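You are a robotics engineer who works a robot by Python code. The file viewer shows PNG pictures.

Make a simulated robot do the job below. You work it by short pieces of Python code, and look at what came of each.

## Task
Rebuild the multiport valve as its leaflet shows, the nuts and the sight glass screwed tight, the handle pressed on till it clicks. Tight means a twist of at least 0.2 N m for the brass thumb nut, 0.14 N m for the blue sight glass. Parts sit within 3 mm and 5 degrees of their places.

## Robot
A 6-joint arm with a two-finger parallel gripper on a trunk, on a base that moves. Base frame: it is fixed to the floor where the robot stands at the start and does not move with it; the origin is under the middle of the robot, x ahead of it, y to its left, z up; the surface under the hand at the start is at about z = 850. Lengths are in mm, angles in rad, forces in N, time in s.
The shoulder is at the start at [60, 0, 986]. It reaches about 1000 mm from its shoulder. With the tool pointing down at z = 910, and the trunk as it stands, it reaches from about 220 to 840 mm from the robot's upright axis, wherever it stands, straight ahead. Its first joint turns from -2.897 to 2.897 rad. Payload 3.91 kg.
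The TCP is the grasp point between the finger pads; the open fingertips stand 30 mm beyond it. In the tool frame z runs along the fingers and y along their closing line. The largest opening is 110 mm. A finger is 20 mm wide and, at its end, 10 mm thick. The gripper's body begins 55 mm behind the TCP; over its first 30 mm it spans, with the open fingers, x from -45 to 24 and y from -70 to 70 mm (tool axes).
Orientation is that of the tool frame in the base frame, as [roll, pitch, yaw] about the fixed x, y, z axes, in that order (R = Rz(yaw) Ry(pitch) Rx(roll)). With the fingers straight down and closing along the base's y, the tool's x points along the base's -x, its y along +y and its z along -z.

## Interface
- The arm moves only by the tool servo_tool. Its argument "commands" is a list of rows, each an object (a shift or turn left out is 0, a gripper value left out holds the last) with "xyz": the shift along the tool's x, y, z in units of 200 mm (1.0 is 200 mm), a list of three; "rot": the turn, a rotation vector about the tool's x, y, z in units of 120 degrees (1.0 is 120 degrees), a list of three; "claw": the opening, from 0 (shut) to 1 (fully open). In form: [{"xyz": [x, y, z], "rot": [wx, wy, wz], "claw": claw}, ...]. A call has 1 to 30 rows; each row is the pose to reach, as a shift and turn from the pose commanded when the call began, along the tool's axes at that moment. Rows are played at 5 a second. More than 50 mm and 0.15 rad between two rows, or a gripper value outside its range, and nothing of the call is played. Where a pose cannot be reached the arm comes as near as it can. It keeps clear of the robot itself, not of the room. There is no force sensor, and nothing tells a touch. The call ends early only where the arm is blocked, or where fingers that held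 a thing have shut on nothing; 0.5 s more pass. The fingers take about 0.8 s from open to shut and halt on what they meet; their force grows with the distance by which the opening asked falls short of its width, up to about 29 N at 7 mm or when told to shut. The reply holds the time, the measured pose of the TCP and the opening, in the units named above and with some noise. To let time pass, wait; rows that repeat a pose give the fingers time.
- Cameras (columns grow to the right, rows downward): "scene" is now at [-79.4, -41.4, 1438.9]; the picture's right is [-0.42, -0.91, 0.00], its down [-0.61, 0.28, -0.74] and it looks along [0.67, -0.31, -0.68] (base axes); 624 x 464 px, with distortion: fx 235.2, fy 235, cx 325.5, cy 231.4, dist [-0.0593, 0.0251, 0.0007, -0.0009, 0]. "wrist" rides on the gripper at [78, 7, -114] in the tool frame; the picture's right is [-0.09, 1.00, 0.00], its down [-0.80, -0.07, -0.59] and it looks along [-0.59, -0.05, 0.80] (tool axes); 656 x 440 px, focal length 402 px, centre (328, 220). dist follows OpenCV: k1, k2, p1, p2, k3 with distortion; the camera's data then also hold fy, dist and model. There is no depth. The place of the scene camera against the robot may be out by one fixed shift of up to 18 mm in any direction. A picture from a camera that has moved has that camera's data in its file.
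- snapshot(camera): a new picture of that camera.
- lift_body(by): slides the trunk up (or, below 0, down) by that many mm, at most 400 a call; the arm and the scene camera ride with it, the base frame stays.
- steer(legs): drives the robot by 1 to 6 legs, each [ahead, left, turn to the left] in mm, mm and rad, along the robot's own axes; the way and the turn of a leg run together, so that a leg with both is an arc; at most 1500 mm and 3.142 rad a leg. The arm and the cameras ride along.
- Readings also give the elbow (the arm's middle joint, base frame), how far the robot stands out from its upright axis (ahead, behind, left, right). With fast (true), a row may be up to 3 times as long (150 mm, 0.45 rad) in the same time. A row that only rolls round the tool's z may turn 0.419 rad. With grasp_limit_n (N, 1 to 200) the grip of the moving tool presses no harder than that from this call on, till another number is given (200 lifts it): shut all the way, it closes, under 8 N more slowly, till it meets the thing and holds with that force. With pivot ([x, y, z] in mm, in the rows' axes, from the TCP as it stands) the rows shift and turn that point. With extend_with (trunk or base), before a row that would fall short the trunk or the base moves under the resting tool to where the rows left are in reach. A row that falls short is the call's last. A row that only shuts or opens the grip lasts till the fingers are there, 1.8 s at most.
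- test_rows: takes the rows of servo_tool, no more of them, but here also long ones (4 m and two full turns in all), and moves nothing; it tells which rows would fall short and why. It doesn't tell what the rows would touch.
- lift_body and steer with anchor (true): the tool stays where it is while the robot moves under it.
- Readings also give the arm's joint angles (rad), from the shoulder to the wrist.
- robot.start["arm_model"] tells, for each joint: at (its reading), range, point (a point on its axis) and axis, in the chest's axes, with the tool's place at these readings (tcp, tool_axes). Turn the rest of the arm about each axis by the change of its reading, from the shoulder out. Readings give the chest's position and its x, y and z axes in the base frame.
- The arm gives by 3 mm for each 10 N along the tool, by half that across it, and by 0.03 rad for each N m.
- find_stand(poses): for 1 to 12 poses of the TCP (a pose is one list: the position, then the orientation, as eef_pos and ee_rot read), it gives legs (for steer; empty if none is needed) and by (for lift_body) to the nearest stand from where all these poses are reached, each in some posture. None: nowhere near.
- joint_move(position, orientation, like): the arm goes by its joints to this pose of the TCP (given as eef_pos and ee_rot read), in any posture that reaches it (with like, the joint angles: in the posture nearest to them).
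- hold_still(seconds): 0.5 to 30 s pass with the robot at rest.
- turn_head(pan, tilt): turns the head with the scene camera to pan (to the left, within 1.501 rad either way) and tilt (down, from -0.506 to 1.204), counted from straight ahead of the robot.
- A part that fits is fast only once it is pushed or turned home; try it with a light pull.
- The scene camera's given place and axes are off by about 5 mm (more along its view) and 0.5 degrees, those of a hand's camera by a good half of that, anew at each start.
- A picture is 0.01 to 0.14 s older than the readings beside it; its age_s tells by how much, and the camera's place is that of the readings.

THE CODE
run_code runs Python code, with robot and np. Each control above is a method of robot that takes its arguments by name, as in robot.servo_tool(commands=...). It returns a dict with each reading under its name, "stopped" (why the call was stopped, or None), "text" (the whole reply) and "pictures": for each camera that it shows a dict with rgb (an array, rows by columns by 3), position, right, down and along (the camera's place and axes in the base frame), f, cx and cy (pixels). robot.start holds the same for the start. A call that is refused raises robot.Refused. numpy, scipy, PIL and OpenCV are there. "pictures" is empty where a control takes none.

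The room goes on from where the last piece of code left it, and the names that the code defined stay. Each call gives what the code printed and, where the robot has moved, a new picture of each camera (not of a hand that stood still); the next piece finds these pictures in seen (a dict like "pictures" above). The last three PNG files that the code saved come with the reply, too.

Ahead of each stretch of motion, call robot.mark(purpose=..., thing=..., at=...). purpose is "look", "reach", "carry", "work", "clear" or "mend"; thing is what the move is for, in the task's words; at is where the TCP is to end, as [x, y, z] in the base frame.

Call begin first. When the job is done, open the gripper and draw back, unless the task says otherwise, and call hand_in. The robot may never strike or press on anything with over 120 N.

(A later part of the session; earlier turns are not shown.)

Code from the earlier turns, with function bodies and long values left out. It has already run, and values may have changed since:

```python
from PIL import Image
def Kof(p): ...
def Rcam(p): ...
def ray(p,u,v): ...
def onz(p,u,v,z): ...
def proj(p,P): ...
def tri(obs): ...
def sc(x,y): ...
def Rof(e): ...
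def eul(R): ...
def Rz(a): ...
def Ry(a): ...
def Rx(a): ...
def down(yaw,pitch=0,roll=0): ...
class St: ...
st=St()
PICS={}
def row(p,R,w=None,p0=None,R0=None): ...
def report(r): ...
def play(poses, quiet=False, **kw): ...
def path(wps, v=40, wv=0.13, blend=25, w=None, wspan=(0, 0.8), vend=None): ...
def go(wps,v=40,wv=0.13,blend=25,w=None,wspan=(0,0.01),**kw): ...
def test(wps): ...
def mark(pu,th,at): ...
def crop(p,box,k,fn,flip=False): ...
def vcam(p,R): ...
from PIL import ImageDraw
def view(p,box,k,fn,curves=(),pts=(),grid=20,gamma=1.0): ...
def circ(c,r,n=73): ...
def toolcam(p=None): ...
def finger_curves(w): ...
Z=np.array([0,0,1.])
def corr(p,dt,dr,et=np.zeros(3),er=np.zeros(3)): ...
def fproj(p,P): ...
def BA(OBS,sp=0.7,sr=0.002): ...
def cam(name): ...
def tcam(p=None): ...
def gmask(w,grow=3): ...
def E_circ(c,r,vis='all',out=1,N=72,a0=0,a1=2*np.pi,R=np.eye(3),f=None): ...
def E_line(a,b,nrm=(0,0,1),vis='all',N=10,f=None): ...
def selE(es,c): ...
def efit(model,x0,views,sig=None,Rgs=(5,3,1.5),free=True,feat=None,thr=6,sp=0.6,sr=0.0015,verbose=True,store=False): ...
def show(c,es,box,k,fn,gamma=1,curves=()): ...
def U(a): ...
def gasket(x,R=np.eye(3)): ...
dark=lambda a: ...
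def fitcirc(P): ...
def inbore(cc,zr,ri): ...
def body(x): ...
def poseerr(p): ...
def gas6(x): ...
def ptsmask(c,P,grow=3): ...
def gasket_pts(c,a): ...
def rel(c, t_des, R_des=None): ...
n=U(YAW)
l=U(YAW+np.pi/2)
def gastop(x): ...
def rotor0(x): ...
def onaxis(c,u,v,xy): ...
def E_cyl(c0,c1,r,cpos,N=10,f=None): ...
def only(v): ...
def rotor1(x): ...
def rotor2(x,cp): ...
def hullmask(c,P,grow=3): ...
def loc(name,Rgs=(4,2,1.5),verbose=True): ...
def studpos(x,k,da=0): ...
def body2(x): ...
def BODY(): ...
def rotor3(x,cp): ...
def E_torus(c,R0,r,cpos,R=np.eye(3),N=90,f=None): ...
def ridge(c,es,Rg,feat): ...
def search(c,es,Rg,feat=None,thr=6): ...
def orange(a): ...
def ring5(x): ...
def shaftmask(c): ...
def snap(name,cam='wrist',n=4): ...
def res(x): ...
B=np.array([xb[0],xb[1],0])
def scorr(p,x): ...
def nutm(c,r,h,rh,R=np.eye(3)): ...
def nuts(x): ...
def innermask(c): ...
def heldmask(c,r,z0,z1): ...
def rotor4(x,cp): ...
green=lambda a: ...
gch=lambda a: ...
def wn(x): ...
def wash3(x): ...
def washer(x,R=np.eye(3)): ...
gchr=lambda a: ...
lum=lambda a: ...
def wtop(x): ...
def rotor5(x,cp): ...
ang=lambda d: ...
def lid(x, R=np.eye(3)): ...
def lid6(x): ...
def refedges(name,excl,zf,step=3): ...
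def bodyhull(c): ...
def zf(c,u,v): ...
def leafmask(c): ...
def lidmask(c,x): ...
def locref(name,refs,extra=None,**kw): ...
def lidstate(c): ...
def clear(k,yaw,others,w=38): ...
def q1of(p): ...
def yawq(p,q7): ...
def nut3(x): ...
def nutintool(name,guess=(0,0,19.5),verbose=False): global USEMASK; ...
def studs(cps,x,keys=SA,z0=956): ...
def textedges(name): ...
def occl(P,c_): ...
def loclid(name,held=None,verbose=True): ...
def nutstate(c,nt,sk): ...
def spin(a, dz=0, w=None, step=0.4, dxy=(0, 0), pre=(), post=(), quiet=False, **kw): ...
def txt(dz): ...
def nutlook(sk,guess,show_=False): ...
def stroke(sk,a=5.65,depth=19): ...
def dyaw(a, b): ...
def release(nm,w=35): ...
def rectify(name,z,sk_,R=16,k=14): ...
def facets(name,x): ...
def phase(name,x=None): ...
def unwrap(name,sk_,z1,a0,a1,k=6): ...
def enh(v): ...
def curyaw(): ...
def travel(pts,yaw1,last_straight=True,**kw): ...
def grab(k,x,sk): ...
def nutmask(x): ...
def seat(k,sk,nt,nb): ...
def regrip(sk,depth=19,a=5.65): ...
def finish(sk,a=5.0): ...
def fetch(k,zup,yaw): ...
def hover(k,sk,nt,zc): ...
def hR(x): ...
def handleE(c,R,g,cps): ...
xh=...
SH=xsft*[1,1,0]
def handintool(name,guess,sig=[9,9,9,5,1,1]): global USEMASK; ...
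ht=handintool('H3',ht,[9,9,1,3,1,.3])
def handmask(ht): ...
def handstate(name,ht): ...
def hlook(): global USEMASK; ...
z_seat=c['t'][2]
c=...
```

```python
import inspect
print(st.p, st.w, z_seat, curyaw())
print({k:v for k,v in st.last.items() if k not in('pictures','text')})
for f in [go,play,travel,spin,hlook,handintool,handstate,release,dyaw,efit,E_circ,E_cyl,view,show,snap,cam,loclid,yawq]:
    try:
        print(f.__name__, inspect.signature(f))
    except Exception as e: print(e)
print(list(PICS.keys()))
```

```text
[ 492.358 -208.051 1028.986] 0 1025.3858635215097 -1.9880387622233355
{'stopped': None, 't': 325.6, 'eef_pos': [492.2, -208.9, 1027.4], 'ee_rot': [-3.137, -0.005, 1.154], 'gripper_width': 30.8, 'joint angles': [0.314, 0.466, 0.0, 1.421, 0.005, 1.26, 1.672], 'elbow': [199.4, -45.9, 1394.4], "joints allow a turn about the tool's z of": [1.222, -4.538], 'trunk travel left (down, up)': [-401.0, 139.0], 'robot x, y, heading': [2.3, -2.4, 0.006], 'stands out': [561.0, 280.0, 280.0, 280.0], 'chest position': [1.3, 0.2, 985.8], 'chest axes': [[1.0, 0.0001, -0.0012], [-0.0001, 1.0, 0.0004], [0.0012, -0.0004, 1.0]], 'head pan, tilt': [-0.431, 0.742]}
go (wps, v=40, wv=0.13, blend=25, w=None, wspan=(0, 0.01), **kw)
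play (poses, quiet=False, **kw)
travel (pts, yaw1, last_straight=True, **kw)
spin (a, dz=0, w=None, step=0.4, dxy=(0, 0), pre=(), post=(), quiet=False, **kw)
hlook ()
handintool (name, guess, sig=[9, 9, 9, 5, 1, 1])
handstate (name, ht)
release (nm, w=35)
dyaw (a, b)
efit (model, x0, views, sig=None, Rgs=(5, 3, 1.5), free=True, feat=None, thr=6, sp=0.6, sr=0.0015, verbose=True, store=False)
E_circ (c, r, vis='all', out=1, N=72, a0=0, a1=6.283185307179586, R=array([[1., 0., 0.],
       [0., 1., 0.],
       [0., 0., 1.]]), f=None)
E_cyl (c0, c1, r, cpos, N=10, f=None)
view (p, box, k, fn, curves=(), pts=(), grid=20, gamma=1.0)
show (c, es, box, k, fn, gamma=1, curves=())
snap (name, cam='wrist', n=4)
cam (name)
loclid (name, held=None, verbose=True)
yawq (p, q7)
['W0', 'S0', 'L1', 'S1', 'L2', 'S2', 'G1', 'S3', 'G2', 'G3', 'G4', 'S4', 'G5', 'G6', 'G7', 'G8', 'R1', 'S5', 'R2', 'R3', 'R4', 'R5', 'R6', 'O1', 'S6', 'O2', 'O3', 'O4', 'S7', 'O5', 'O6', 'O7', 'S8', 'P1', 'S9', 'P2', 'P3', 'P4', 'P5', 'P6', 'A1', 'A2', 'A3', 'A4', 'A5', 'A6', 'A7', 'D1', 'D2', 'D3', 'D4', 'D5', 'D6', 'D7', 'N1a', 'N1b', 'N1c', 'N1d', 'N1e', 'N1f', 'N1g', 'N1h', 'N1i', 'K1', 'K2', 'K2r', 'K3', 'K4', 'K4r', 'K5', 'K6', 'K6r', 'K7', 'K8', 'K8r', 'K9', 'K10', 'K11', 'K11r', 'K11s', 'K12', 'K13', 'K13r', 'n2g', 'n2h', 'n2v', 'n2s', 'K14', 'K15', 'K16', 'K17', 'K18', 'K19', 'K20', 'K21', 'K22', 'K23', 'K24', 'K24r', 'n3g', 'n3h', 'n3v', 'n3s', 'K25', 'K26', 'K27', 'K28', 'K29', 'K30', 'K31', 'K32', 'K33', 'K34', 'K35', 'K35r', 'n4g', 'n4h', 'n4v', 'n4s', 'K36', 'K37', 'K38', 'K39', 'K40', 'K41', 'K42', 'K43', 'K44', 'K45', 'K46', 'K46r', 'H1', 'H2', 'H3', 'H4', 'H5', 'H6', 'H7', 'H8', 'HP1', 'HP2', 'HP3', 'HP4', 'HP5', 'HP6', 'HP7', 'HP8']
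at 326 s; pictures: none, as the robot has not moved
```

```python
tgt=np.r_[st.p[:2]+[-.3,.3],z_seat-2.5]
mark('work','handle',tgt)
go([(tgt,None,3)])
print(hlook())
```

```text
t 326.6 pos [490.9, -207.3, 1024.5] err [-1.2  0.5  1.6] rerr [ 0.002 -0.001  0.001] w 30.8 q [0.312, 0.464, 0.0, 1.429, 0.002, 1.246, 1.676] 
HP9 cmd-seat -2.5 tcp-seat -0.14 hub top in tool 8.97 hub top z 1016.28 force 8 lat [-0.26 -0.1 ]
{'position': array([ 530.878, -138.412, 1138.899]), 'right': array([ 0.877, -0.481, -0.   ]), 'down': array([-0.387, -0.705,  0.595]), 'along': array([-0.286, -0.521, -0.804]), 'f': 401.5, 'cx': 328.0, 'cy': 220.0, 'age_s': 0.03, 'rgb': array([[[ 24,  29,  32],
        [ 31,  36,  40],
        [ 25,  31,  36],
        ...,
        [186, 195, 194],
        [ 57,  61,  50],
        [139, 139, 121]],

       [[ 63,  69,  74],
        [ 30,  35,  40],
        [ 30,  36,  40],
        ...,
        [122, 129, 127],
        [121, 125, 116],
        [ 81,  82,  69]],

       [[ 62,  68,  75],
        [ 48,  55,  60],
        [ 31,  36,  41],
        ...,
        [ 32,  39,  36],
        [111, 114, 107],
        [ 23,  25,  18]],

       ...,

       [[ 39,  45,  49],
        [ 39,  45,  49],
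        [ 39,  46,  49],
        ...,
        [ 59,  63,  64],
        [ 61,  64,  65],
        [ 60,  64,  65]],

       [[ 39,  45,  49],
        [ 40,  46,  50],
        [ 40,  46,  49],
        ...,
        [ 59,  63,  63],
        [ 59,  63,  64],
        [ 60,  64,  65]],

       [[ 41,  47,  51],
        [ 41,  47,  51],
        [ 40,  46,  50],
        ...,
        [ 59,  62,  63],
        [ 58,  62,  62],
        [ 60,  63,  64]]], shape=(440, 656, 3), dtype=uint8), 'tcp': array([ 490.9, -207.3, 1024.5]), 'R': array([[ 0.404,  0.915,  0.001],
       [ 0.915, -0.404,  0.002],
       [ 0.002,  0.001, -1.   ]]), 'w': 30.8, 'cp': array([ 492.058, -207.751, 1022.886]), 'cR': array([[ 0.405,  0.914,  0.   ],
       [ 0.914, -0.405,  0.   ],
       [ 0.   ,  0.   , -1.   ]]), 'raw': (array([ 492.697, -207.245, 1024.583]), array([[ 0.404,  0.915,  0.002],
       [ 0.915, -0.404,  0.001],
       [ 0.001,  0.001, -1.   ]])), 'mask': array([[False, False, False, ..., False, False, False],
       [False, False, False, ..., False, False, False],
       [False, False, False, ..., False, False, False],
       ...,
       [False, False, False, ..., False, False, False],
       [False, False, False, ..., False, False, False],
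       [False, False, False, ..., False, False, False]], shape=(440, 656)), 'e': array([-0.199, -0.636,  0.704, -0.001,  0.003,  0.001]), 't': array([ 491.599, -207.909, 1025.245]), 'Rt': array([[ 0.403,  0.915, -0.001],
       [ 0.915, -0.403,  0.   ],
       [-0.   , -0.001, -1.   ]])}
at 327 s; pictures: scene, wrist
```

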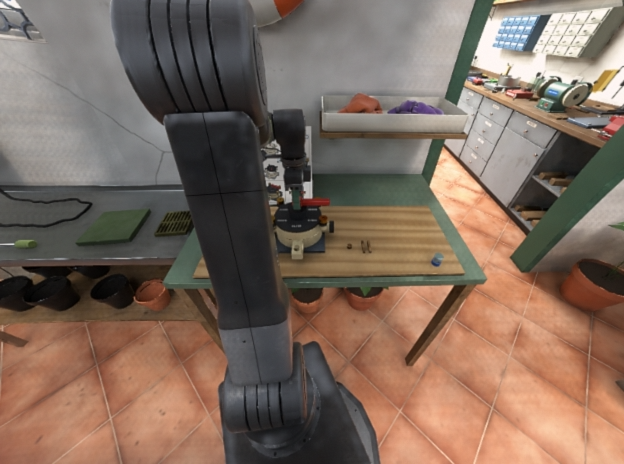

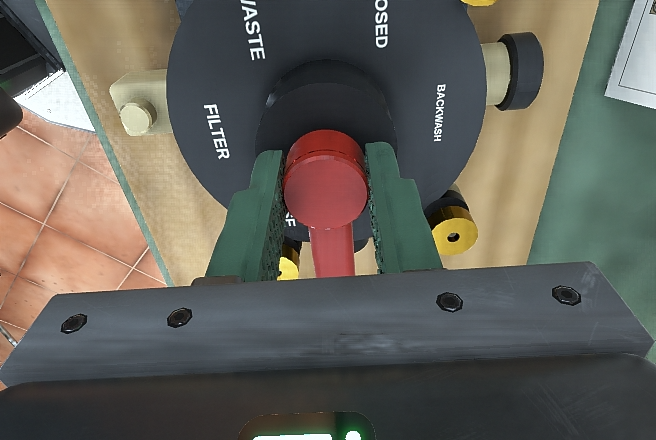

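```python
P=tri([(cam('HP9'),137,117),(cam('n3v'),474,210),(cam('N1i'),174,221),(cam('O4'),71,45)])
print(P)
```

```text
(array([ 392.103, -164.066,  920.128]), [[-0.7, 0.7], [-0.6, -0.0], [0.9, 0.3], [1.2, 0.8]])
at 327 s; pictures: none, as the robot has not moved
```

```python
SP0=P[0]
print((SP0-B)@n,(SP0-B)@l)
def tile(names,Pc,half=45,k=5,fn='t.png',ncol=3,es=None,cs=None,gamma=1,curves=()):
    ims=[]
    for i,nm in enumerate(names):
        c=cs[i] if cs is not None else cam(nm); u,v=fproj(c,np.array([Pc]))[0]; box=(int(u-half),int(v-half),int(u+half),int(v+half))
        if es is None: view(c,box,k,'/tmp/_t.png',curves,gamma=gamma)
        else: show(c,es,box,k,'/tmp/_t.png',gamma,curves)
        im=Image.open('/tmp/_t.png').convert('RGB'); ImageDraw.Draw(im).text((im.width-50,im.height-14),nm,fill='white'); ims.append(im)
    W=ims[0].width; out=Image.new('RGB',(W*ncol,W*((len(ims)+ncol-1)//ncol)))
    for i,im in enumerate(ims): out.paste(im,((i%ncol)*W,(i//ncol)*W))
    out.save(fn)
vis=[]
for nm,p in PICS.items():
    if 'dist' in p: continue
    c=cam(nm); d=SP0-c['position']
    if d@c['along']<50: continue
    u,v=fproj(c,np.array([SP0]))[0]
    if 20<u<636 and 20<v<270: vis.append((nm,int(u),int(v),int(np.linalg.norm(d)),int(np.degrees(np.arctan2(-d[1],-d[0]))),int(np.degrees(np.arcsin(-d[2]/np.linalg.norm(d))))))
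print(vis)
tile(['HP9','n3v','N1i','O4','H3','K4r'],SP0-Z*8)
```

```text
-109.33440955866207 -0.37902651843373464
[('O4', 72, 45, 312, 82, 57), ('N1c', 276, 246, 285, -63, 49), ('N1d', 275, 258, 272, -63, 47), ('N1e', 272, 266, 268, -63, 46), ('N1i', 174, 221, 251, -48, 48), ('K2', 173, 224, 249, -48, 47), ('K2r', 178, 222, 250, -47, 48), ('K4', 175, 223, 250, -48, 48), ('K4r', 174, 223, 251, -48, 48), ('K6', 174, 226, 249, -48, 47), ('K6r', 176, 226, 249, -48, 48), ('K8', 173, 225, 248, -48, 47), ('K8r', 175, 225, 248, -47, 47), ('K9', 108, 131, 229, -34, 53), ('K10', 107, 131, 229, -34, 53), ('K11', 173, 224, 249, -48, 47), ('K11r', 176, 222, 248, -47, 48), ('K11s', 176, 222, 248, -47, 48), ('K12', 147, 197, 243, -43, 49), ('K13', 174, 224, 250, -48, 47), ('K13r', 172, 226, 250, -48, 47), ('K22', 615, 227, 290, -23, 40), ('n3v', 473, 209, 260, 0, 50), ('n3s', 476, 219, 252, 0, 49), ('K25', 479, 222, 250, 0, 48), ('K27', 478, 224, 248, 0, 47), ('K29', 478, 225, 250, 0, 48), ('K31', 480, 224, 249, 0, 48), ('K33', 547, 114, 227, -13, 54), ('K44', 602, 240, 292, -62, 39), ('H3', 150, 103, 279, 10, 59), ('H4', 144, 111, 269, 10, 58), ('H5', 137, 116, 262, 10, 57), ('H6', 143, 110, 268, 10, 58), ('H7', 145, 109, 272, 10, 58), ('H8', 151, 105, 279, 10, 59), ('HP1', 139, 115, 263, 10, 57), ('HP2', 138, 116, 262, 10, 57), ('HP3', 138, 116, 262, 10, 57), ('HP4', 138, 116, 262, 10, 57), ('HP5', 136, 118, 260, 10, 57), ('HP6', 136, 118, 261, 10, 56), ('HP7', 137, 116, 262, 9, 57), ('HP8', 137, 116, 262, 9, 57), ('HP9', 136, 117, 260, 10, 57)]
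at 327 s; pictures: _t.png, t.png
```

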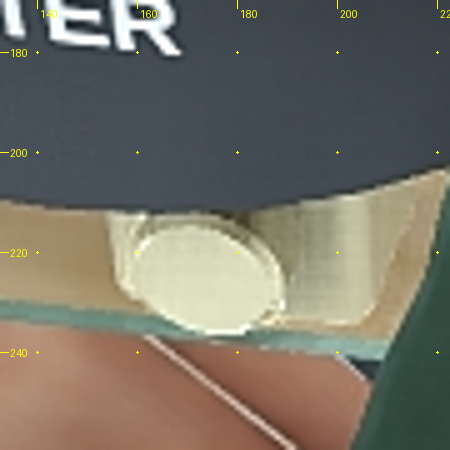

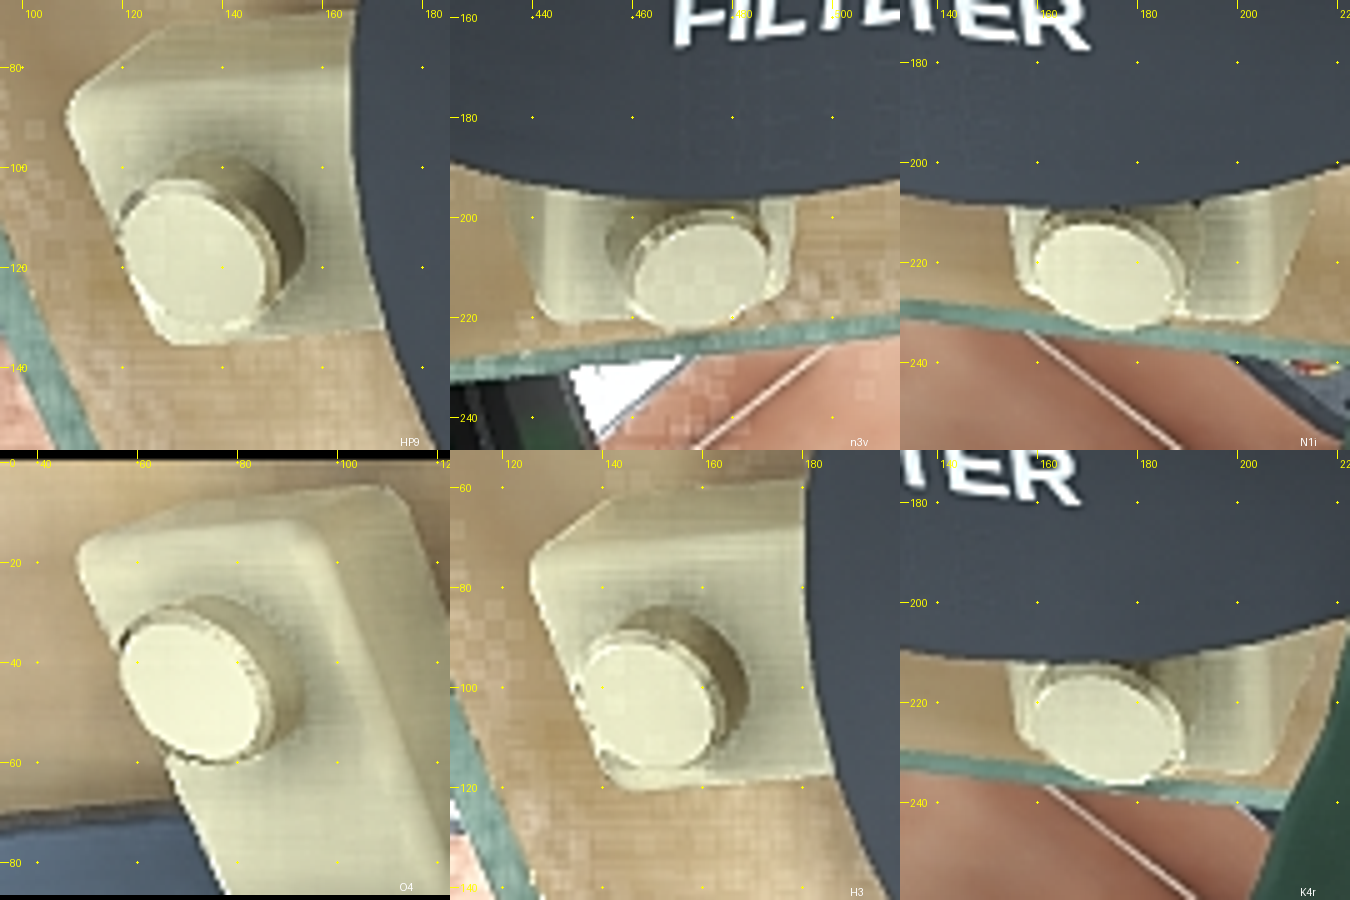

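```python
USEMASK=False
VS=['HP9','H3','n3v','K33','N1i','K9','K22','N1c']
for v in VS: print(v,PICS[v].get('e'))
def spm(x): return [E_circ(x[:3],x[3],N=48)]
xs,cs=efit(spm,[*SP0,8.5],VS,sig=[3,3,3,1],free=False,Rgs=(2,1.5,1),thr=5)
print((xs[:3]-B)@n,(xs[:3]-B)@l)
tile(VS[:6],SP0-Z*8,es=spm(xs),curves=[circ(xs[:3]-Z*10,9),circ(xs[:3]-Z*1.5,9.5)])
G0=np.array([199.5,-548,876])
tile(['A1','A2','A3','P1','P2'],G0,fn='g.png')
USEMASK=True
```

```text
HP9 [-0.199 -0.636  0.704 -0.001  0.003  0.001]
H3 [ 0.494 -0.056 -0.836 -0.001  0.001  0.001]
n3v [ 0.78  -1.812  0.347  0.001  0.    -0.   ]
K33 [ 0.794 -2.148 -0.123 -0.    -0.001  0.002]
N1i [ 0.481 -0.999  0.092  0.002  0.    -0.001]
K9 [ 0.277 -0.453  0.079  0.     0.001 -0.   ]
K22 [ 0.676 -0.352 -0.544  0.002 -0.001  0.001]
N1c [ 0.696 -0.917 -0.067  0.001  0.001  0.   ]
x  [ 392.148 -163.733  920.713    8.97 ]
sd [0.093 0.043 0.128 0.028]
  HP9 45 med 0.24 [0. 0. 0.] [0. 0. 0.]
  H3 42 med 0.3 [0. 0. 0.] [0. 0. 0.]
  n3v 45 med 0.18 [0. 0. 0.] [0. 0. 0.]
  K33 46 med 0.29 [0. 0. 0.] [0. 0. 0.]
  N1i 42 med 0.17 [0. 0. 0.] [0. 0. 0.]
  K9 45 med 0.25 [0. 0. 0.] [0. 0. 0.]
  K22 1 med 0.78 [0. 0. 0.] [0. 0. 0.]
  N1c 0 med None [0. 0. 0.] [0. 0. 0.]
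-109.42727839022527 -0.05586539532200518
at 327 s; pictures: t.png, _t.png, g.png
```

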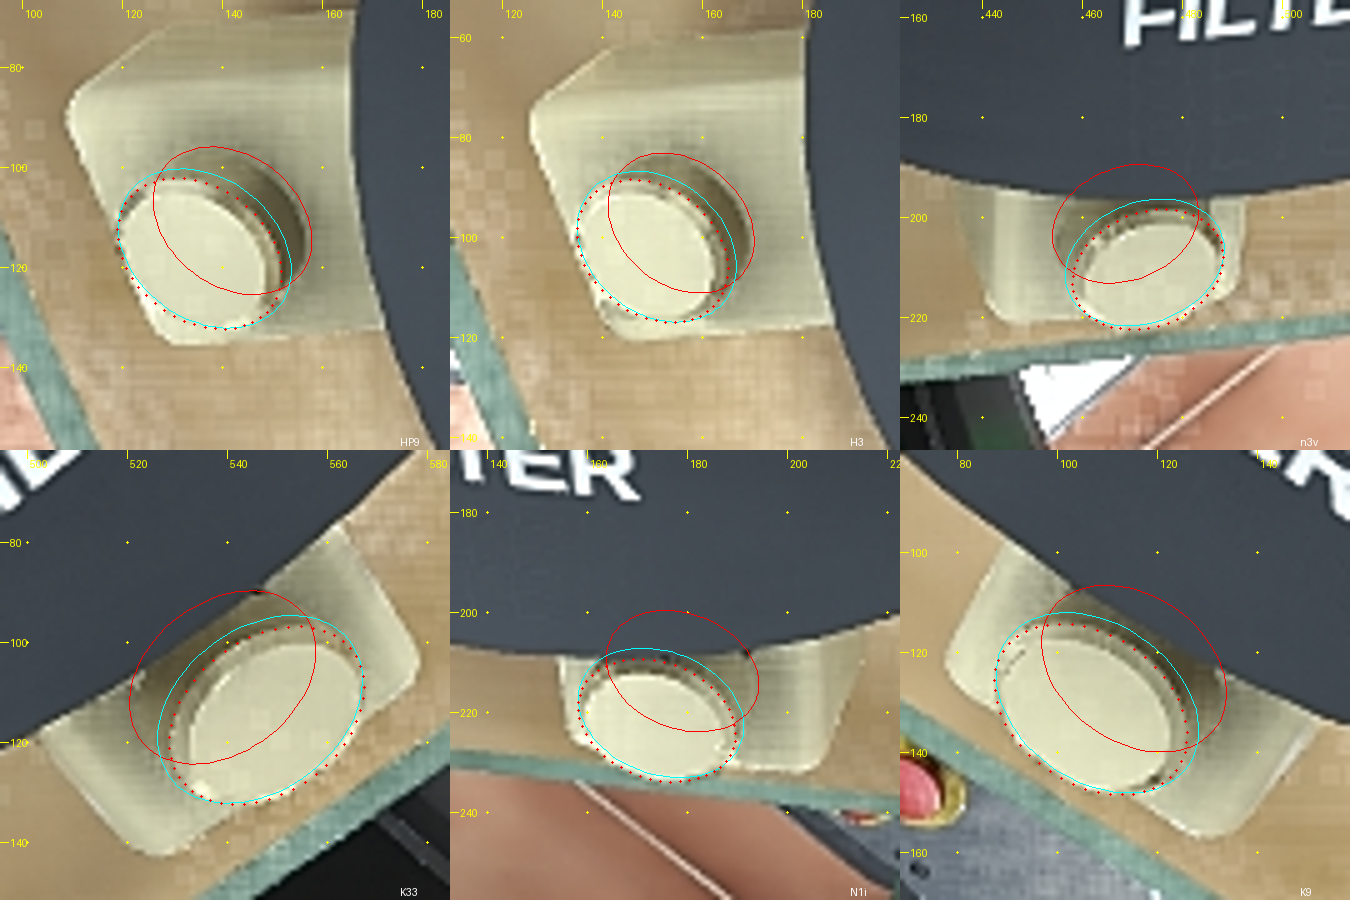

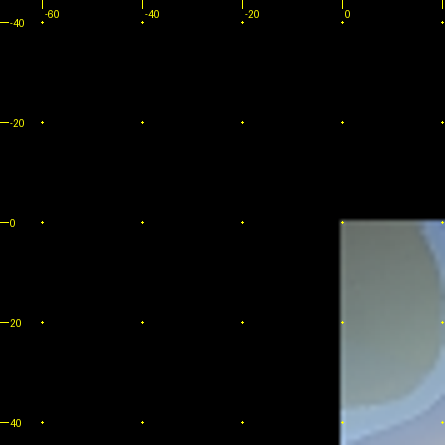

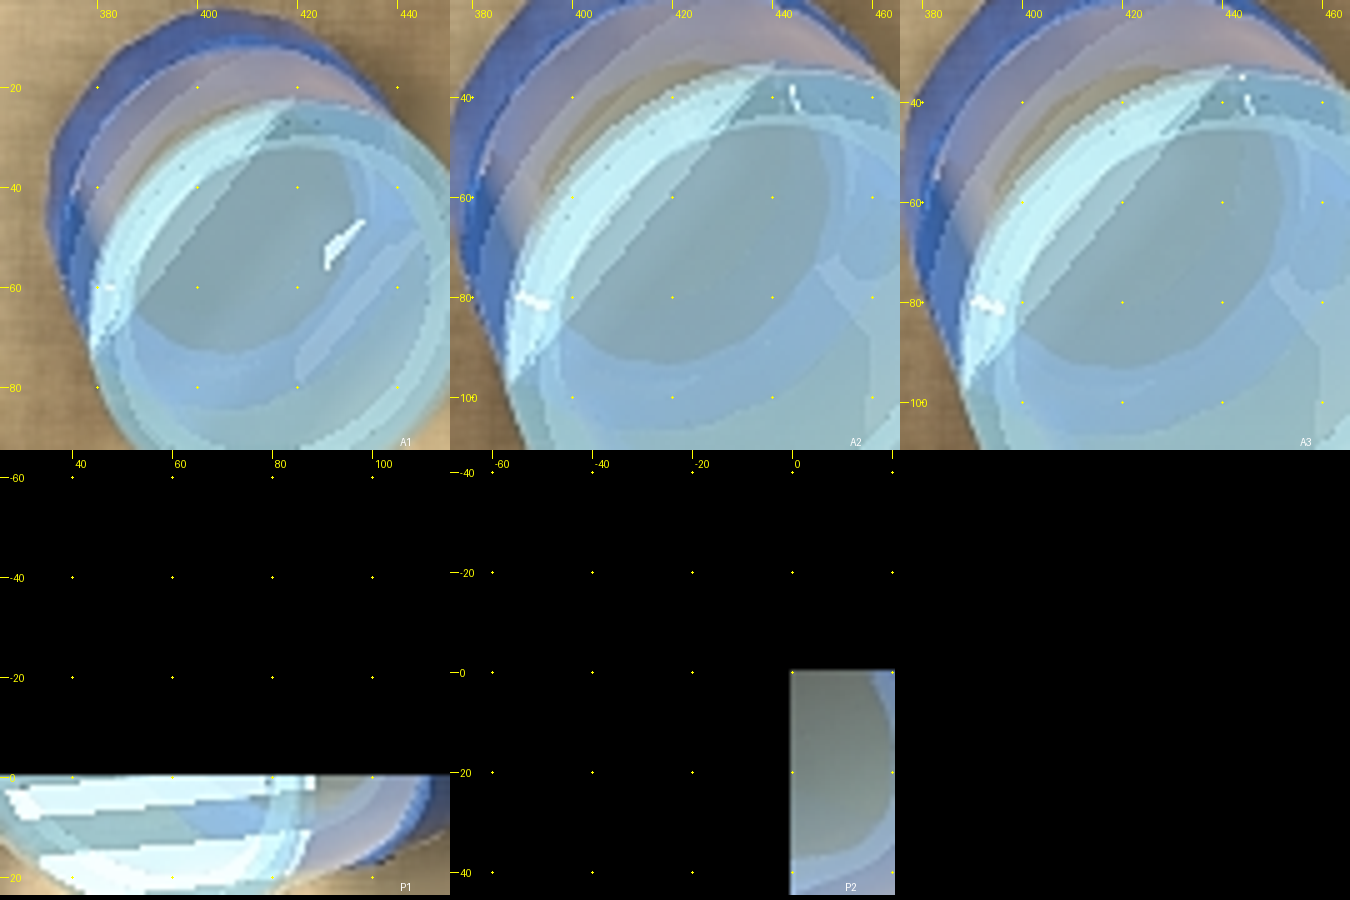

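```python
SPG=np.array([392.15,-163.73,0])
tile(['A1','A2','A3'],G0+Z*3,half=75,k=4,fn='g.png',curves=[circ([199.5,-548,860.3],15),circ([199.5,-548,892],15)])
Image.fromarray(PICS['A1']['rgb']).save('a1.png')
Image.fromarray(PICS['L2']['rgb']).resize((1312,880),Image.BICUBIC).save('l2.png')
```

```text
at 327 s; pictures: g.png, a1.png, l2.png
```

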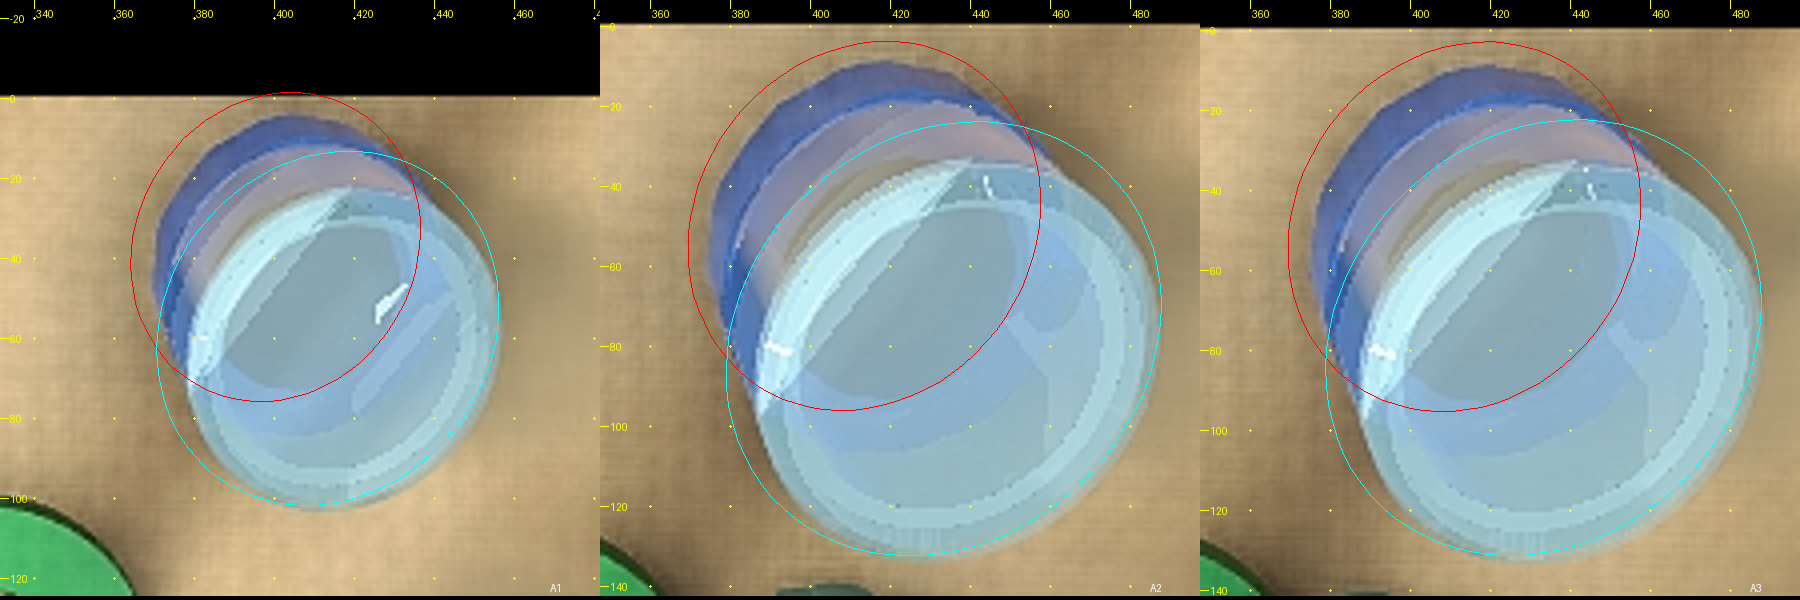

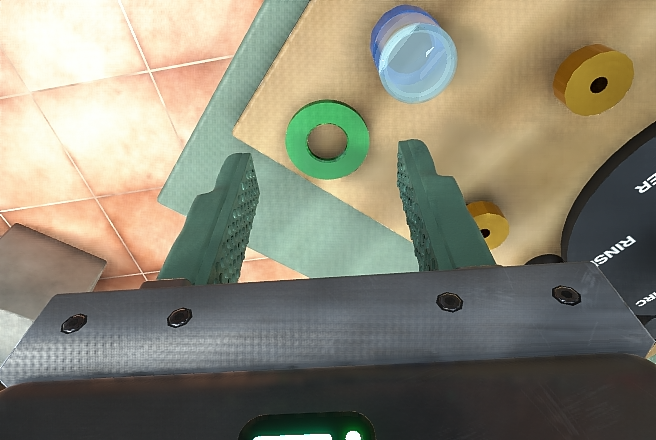

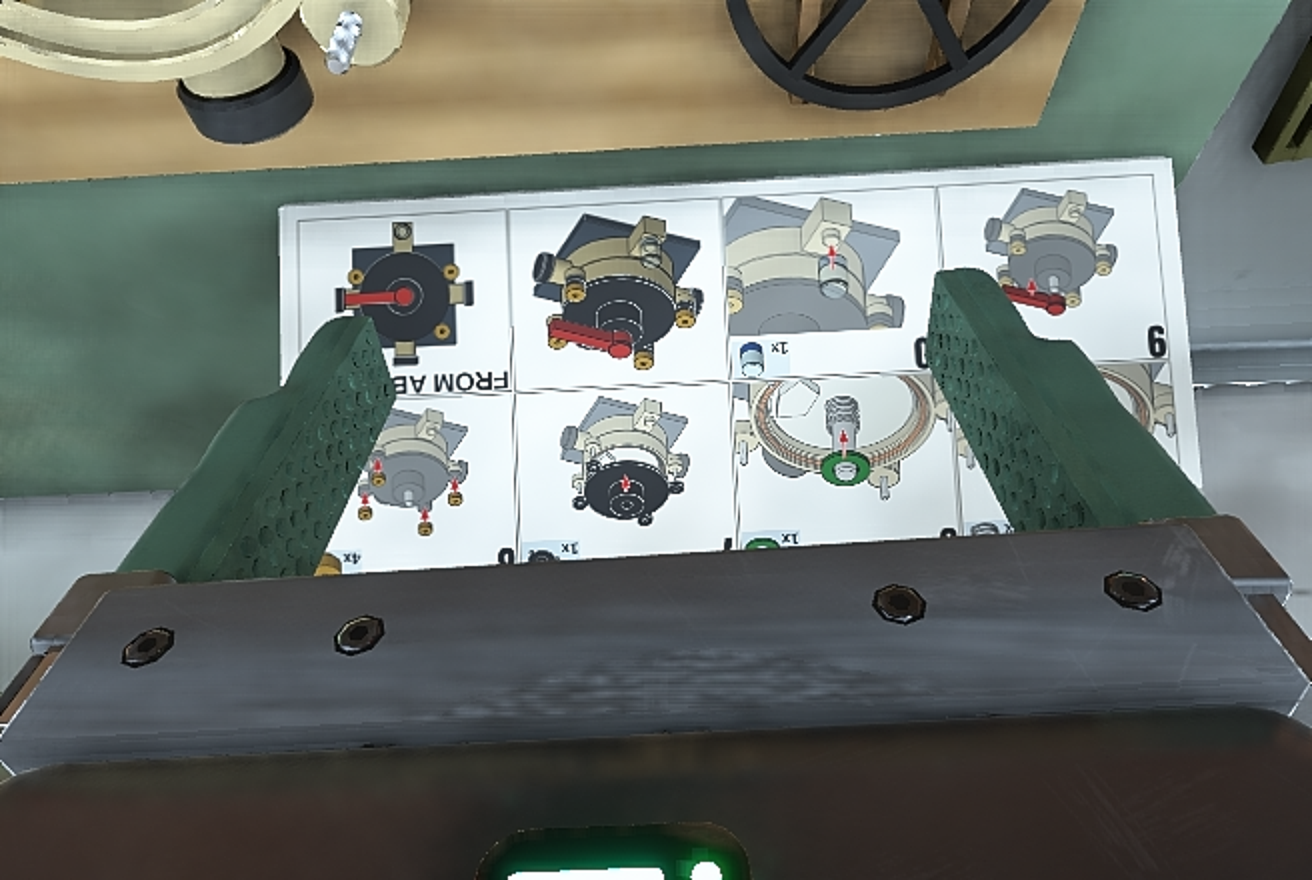

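```python
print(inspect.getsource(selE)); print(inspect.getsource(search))
USEMASK=False
def glm(x,cps=()):
    c=np.r_[x[:2],x[2]]
    es=[E_circ(c,x[3],vis='front',N=48),E_circ(c+Z*x[4],x[3],N=60)]
    for cp in cps: es+=E_cyl(c,c+Z*x[4],x[3],cp)
    return es
try:
    VS=['A1','A2','A3']; cps=[cam(v)['position'] for v in VS]
    xg,cs=efit(lambda x:glm(x,cps),[200.3,-548,860.3,13.2,34],VS,sig=[3,3,.3,1,3],free=True,Rgs=(5,3,1.5),thr=5)
    tile(VS,G0+Z*3,half=75,k=4,fn='g.png',es=glm(xg,cps),cs=cs)
except Exception as e: print(e)
USEMASK=True
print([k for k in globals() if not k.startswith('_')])
```

```text
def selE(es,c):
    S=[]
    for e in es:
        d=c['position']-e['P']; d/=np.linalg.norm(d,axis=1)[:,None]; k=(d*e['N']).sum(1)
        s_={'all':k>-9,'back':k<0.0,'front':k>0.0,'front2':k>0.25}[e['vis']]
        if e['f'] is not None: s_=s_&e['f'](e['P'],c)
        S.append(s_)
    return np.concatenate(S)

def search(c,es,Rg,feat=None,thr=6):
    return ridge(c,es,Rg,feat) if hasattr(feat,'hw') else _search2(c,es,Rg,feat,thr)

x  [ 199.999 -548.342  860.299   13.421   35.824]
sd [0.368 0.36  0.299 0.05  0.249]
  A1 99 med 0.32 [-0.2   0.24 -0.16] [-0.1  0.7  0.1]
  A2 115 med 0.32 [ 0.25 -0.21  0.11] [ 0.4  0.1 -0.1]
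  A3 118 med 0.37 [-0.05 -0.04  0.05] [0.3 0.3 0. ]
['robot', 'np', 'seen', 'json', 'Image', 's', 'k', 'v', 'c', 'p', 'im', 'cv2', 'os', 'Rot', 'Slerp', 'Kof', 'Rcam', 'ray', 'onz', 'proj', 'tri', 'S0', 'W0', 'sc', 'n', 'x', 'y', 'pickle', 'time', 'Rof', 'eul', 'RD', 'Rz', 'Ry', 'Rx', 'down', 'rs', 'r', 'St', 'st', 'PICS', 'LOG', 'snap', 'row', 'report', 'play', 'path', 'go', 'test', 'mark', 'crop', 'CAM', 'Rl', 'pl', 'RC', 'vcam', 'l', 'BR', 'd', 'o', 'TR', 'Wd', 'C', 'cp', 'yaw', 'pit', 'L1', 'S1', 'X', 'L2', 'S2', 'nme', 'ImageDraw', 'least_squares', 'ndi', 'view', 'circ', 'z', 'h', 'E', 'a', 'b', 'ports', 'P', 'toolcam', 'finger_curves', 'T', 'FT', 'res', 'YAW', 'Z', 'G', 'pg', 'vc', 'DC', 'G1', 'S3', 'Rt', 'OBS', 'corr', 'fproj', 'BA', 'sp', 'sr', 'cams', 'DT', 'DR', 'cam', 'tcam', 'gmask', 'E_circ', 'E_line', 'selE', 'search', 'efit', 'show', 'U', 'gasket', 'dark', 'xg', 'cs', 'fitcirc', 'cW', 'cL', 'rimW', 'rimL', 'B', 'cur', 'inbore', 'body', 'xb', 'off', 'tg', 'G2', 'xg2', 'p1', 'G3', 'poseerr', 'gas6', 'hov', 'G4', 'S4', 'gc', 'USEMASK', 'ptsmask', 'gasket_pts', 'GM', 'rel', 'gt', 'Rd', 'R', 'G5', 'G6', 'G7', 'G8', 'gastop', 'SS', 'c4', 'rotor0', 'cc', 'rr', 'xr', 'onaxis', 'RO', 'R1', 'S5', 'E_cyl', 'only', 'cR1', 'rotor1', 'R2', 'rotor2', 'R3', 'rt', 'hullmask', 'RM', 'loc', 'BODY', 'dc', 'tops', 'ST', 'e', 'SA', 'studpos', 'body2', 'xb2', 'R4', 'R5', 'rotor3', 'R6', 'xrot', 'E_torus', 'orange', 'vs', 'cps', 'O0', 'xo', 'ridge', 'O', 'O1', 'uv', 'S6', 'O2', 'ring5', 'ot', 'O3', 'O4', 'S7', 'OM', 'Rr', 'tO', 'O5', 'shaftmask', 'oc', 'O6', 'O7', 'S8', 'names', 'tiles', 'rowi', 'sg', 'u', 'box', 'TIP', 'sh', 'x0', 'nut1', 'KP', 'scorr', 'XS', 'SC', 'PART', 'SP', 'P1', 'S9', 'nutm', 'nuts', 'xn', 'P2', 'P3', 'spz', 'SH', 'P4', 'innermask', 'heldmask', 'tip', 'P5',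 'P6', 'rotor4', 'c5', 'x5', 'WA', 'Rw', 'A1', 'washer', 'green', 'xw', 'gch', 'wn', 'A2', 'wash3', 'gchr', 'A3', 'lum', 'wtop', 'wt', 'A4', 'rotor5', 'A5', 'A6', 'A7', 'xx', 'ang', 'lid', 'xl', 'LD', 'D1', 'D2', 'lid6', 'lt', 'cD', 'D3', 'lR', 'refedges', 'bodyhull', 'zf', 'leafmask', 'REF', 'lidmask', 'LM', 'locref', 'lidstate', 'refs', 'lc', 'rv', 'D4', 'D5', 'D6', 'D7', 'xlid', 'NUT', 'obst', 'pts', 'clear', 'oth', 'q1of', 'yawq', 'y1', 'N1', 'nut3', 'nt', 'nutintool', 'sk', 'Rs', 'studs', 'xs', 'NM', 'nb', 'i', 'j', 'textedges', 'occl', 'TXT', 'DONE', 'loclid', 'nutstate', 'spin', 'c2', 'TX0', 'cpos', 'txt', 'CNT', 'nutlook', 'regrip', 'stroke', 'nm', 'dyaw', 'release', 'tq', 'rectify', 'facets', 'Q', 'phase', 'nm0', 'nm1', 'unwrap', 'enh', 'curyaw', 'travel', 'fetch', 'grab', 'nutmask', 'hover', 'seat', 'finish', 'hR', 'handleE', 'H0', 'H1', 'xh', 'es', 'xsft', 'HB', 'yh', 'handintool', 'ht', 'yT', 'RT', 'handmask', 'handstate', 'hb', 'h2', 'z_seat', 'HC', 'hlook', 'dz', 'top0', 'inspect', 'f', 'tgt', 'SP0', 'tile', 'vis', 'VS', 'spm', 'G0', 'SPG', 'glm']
at 327 s; pictures: _t.png, g.png
```

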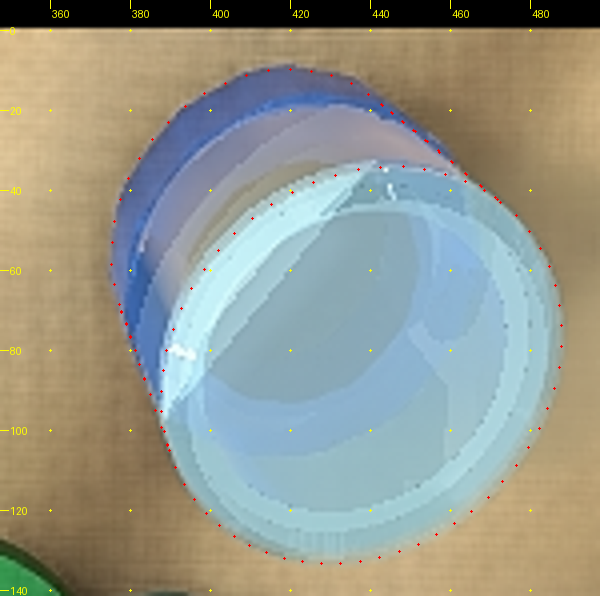

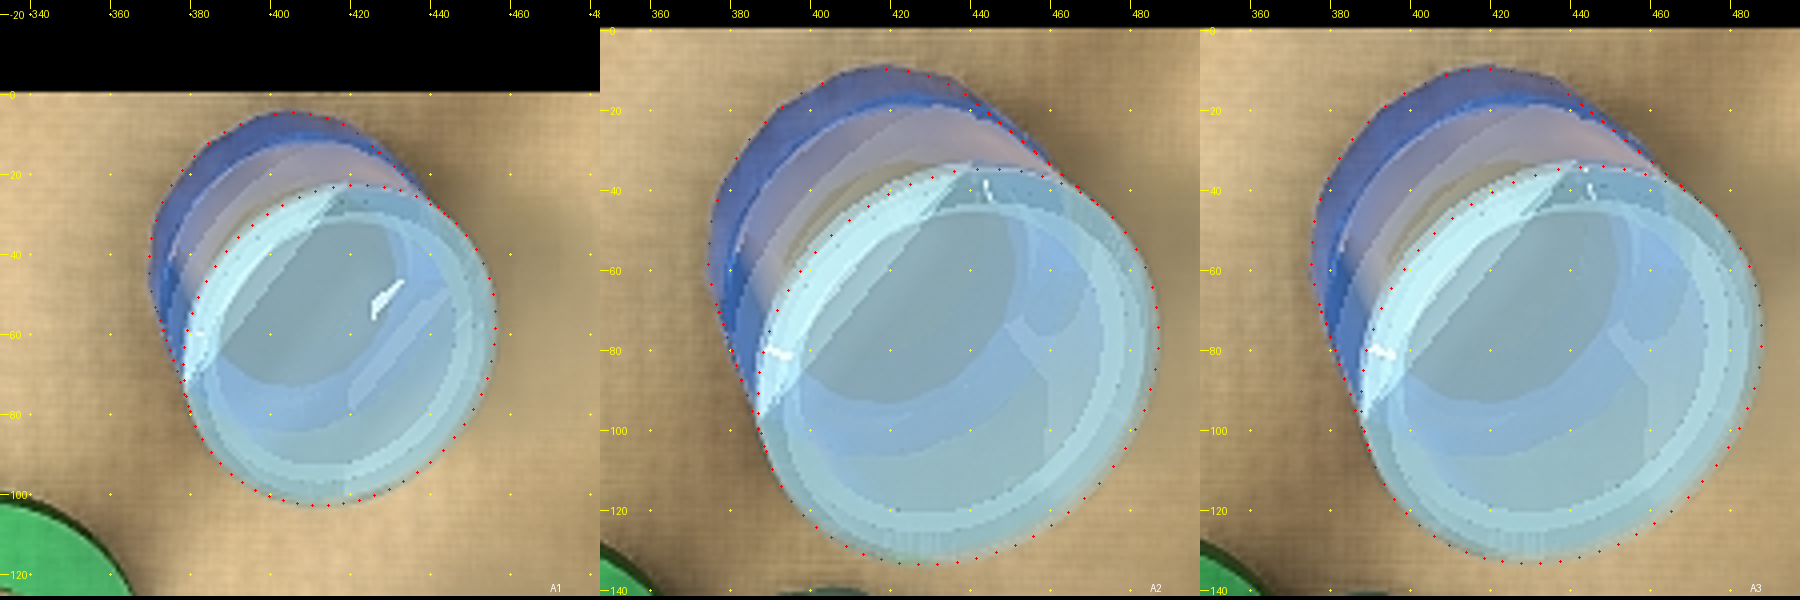

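```python
mark('clear','handle',np.r_[st.p[:2],1075])
play([(st.p+Z*1.5,st.R,46)])
snap('H9',n=3); c=loclid('H9',handmask(ht))
USEMASK=False
xH,_=efit(lambda x:handleE(x[:3],hR(x),xh[6:],[c['position']]),[SH[0],SH[1],1016.3,-113.65,0,0],['H9'],sig=[.3,.3,3,3,.3,.3],free=False,Rgs=(4,2,1.5))
USEMASK=True
show(c,handleE(xH[:3],hR(xH),xh[6:],[c['position']]),(230,100,430,290),5,'a.png',.8)
print(xh, xH, st.last['gripper_width'])
GL=np.array([200.0,-548.3,0]); print(curyaw(), yawq(GL,-.6), yawq(SPG,-2.8))
```

```text
t 327.3 pos [491.1, -207.5, 1026.1] err [-1.   0.3  1.7] rerr [ 0.002 -0.001  0.001] w 45.9 q [0.312, 0.464, 0.0, 1.431, 0.002, 1.246, 1.676] 
H9 edges 329 med 0.14 corr [ 0.24 -0.84 -0.75] [-2.1  2.9  1.1]
x  [ 491.726 -207.221 1017.051 -113.443    0.043    0.207]
sd [0.133 0.159 0.431 0.163 0.286 0.249]
  H9 62 med 0.17 [0. 0. 0.] [0. 0. 0.]
[ 307.848 -315.691  881.899  -37.831   -0.117    0.806   15.935   21.941    8.939    5.044   21.648   99.681] [ 491.726 -207.221 1017.051 -113.443    0.043    0.207] 45.9
-1.9880387622233355 -0.6053301983841889 2.5190066298175764
at 327 s; pictures: scene, wrist, a.png
```

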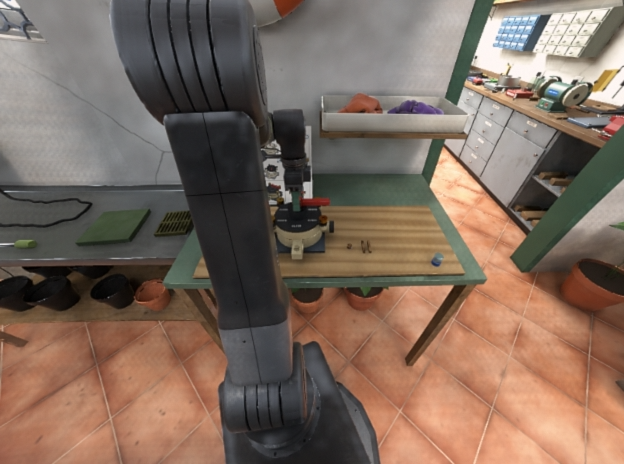

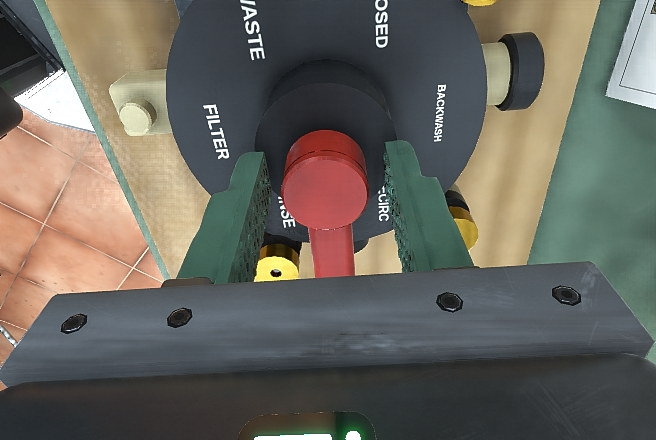

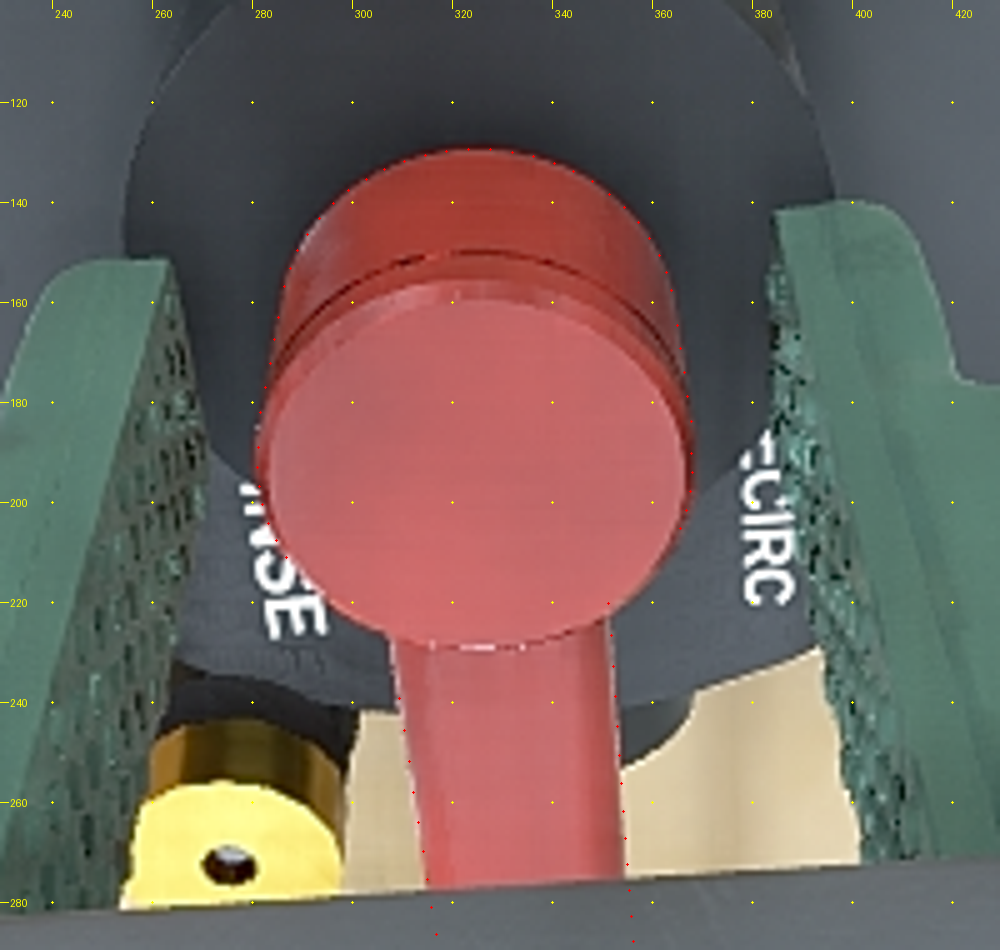

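```python
def glassE(top,R,h=35.8,r=13.42,rt=13.0,cps=()):
    # top: centre of the top; R[:,2]: up
    ax=R[:,2]; c=top-ax*h
    es=[E_circ(c,r,vis='front',N=48,R=R),E_circ(top,rt,N=60,R=R)]
    return es
mark('reach','blue sight glass',GL+Z*912.5)
a=st.p*[1,1,0]
travel([(a+Z*1070,28),(a*.62+GL*.38+Z*1075,47),(GL+Z*950,42),(GL+Z*912.5,14)],0.25,w=42,wspan=(.4,.41),blend=25) if False else None
# no turn while the fingers still straddle the hub and its lever
y0=curyaw()
wps=[(a+Z*1066,down(y0+.05),25),(a*.62+GL*.38+Z*1075,down(y0+.9),47),(GL+Z*950,down(.25),42),(GL+Z*912.5,None,14)]
pp=path(wps,40,.145,25,42,(.4,.41)); print(len(pp)); print([np.round(q[0]).tolist() for q in pp[:8]])
play(pp)
snap('Y1',n=3); c=cam('Y1')
view(c,(220,80,440,280),5,'a.png',[circ(GL+Z*860.3,13.4),circ(GL+Z*896.1,13.4)])
```

```text
21
[[492.0, -208.0, 1033.0], [491.0, -209.0, 1055.0], [481.0, -221.0, 1066.0], [462.0, -242.0, 1068.0], [443.0, -264.0, 1070.0], [425.0, -286.0, 1071.0], [406.0, -308.0, 1073.0], [387.0, -330.0, 1073.0]]
t 332.5 pos [200.1, -547.0, 912.1] err [ 0.1  1.3 -0.4] rerr [ 0.001 -0.002  0.001] w 42.2 q [1.204, 0.77, 0.0, 1.281, 0.002, 1.091, -1.456]
at 333 s; pictures: scene, wrist, a.png
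```

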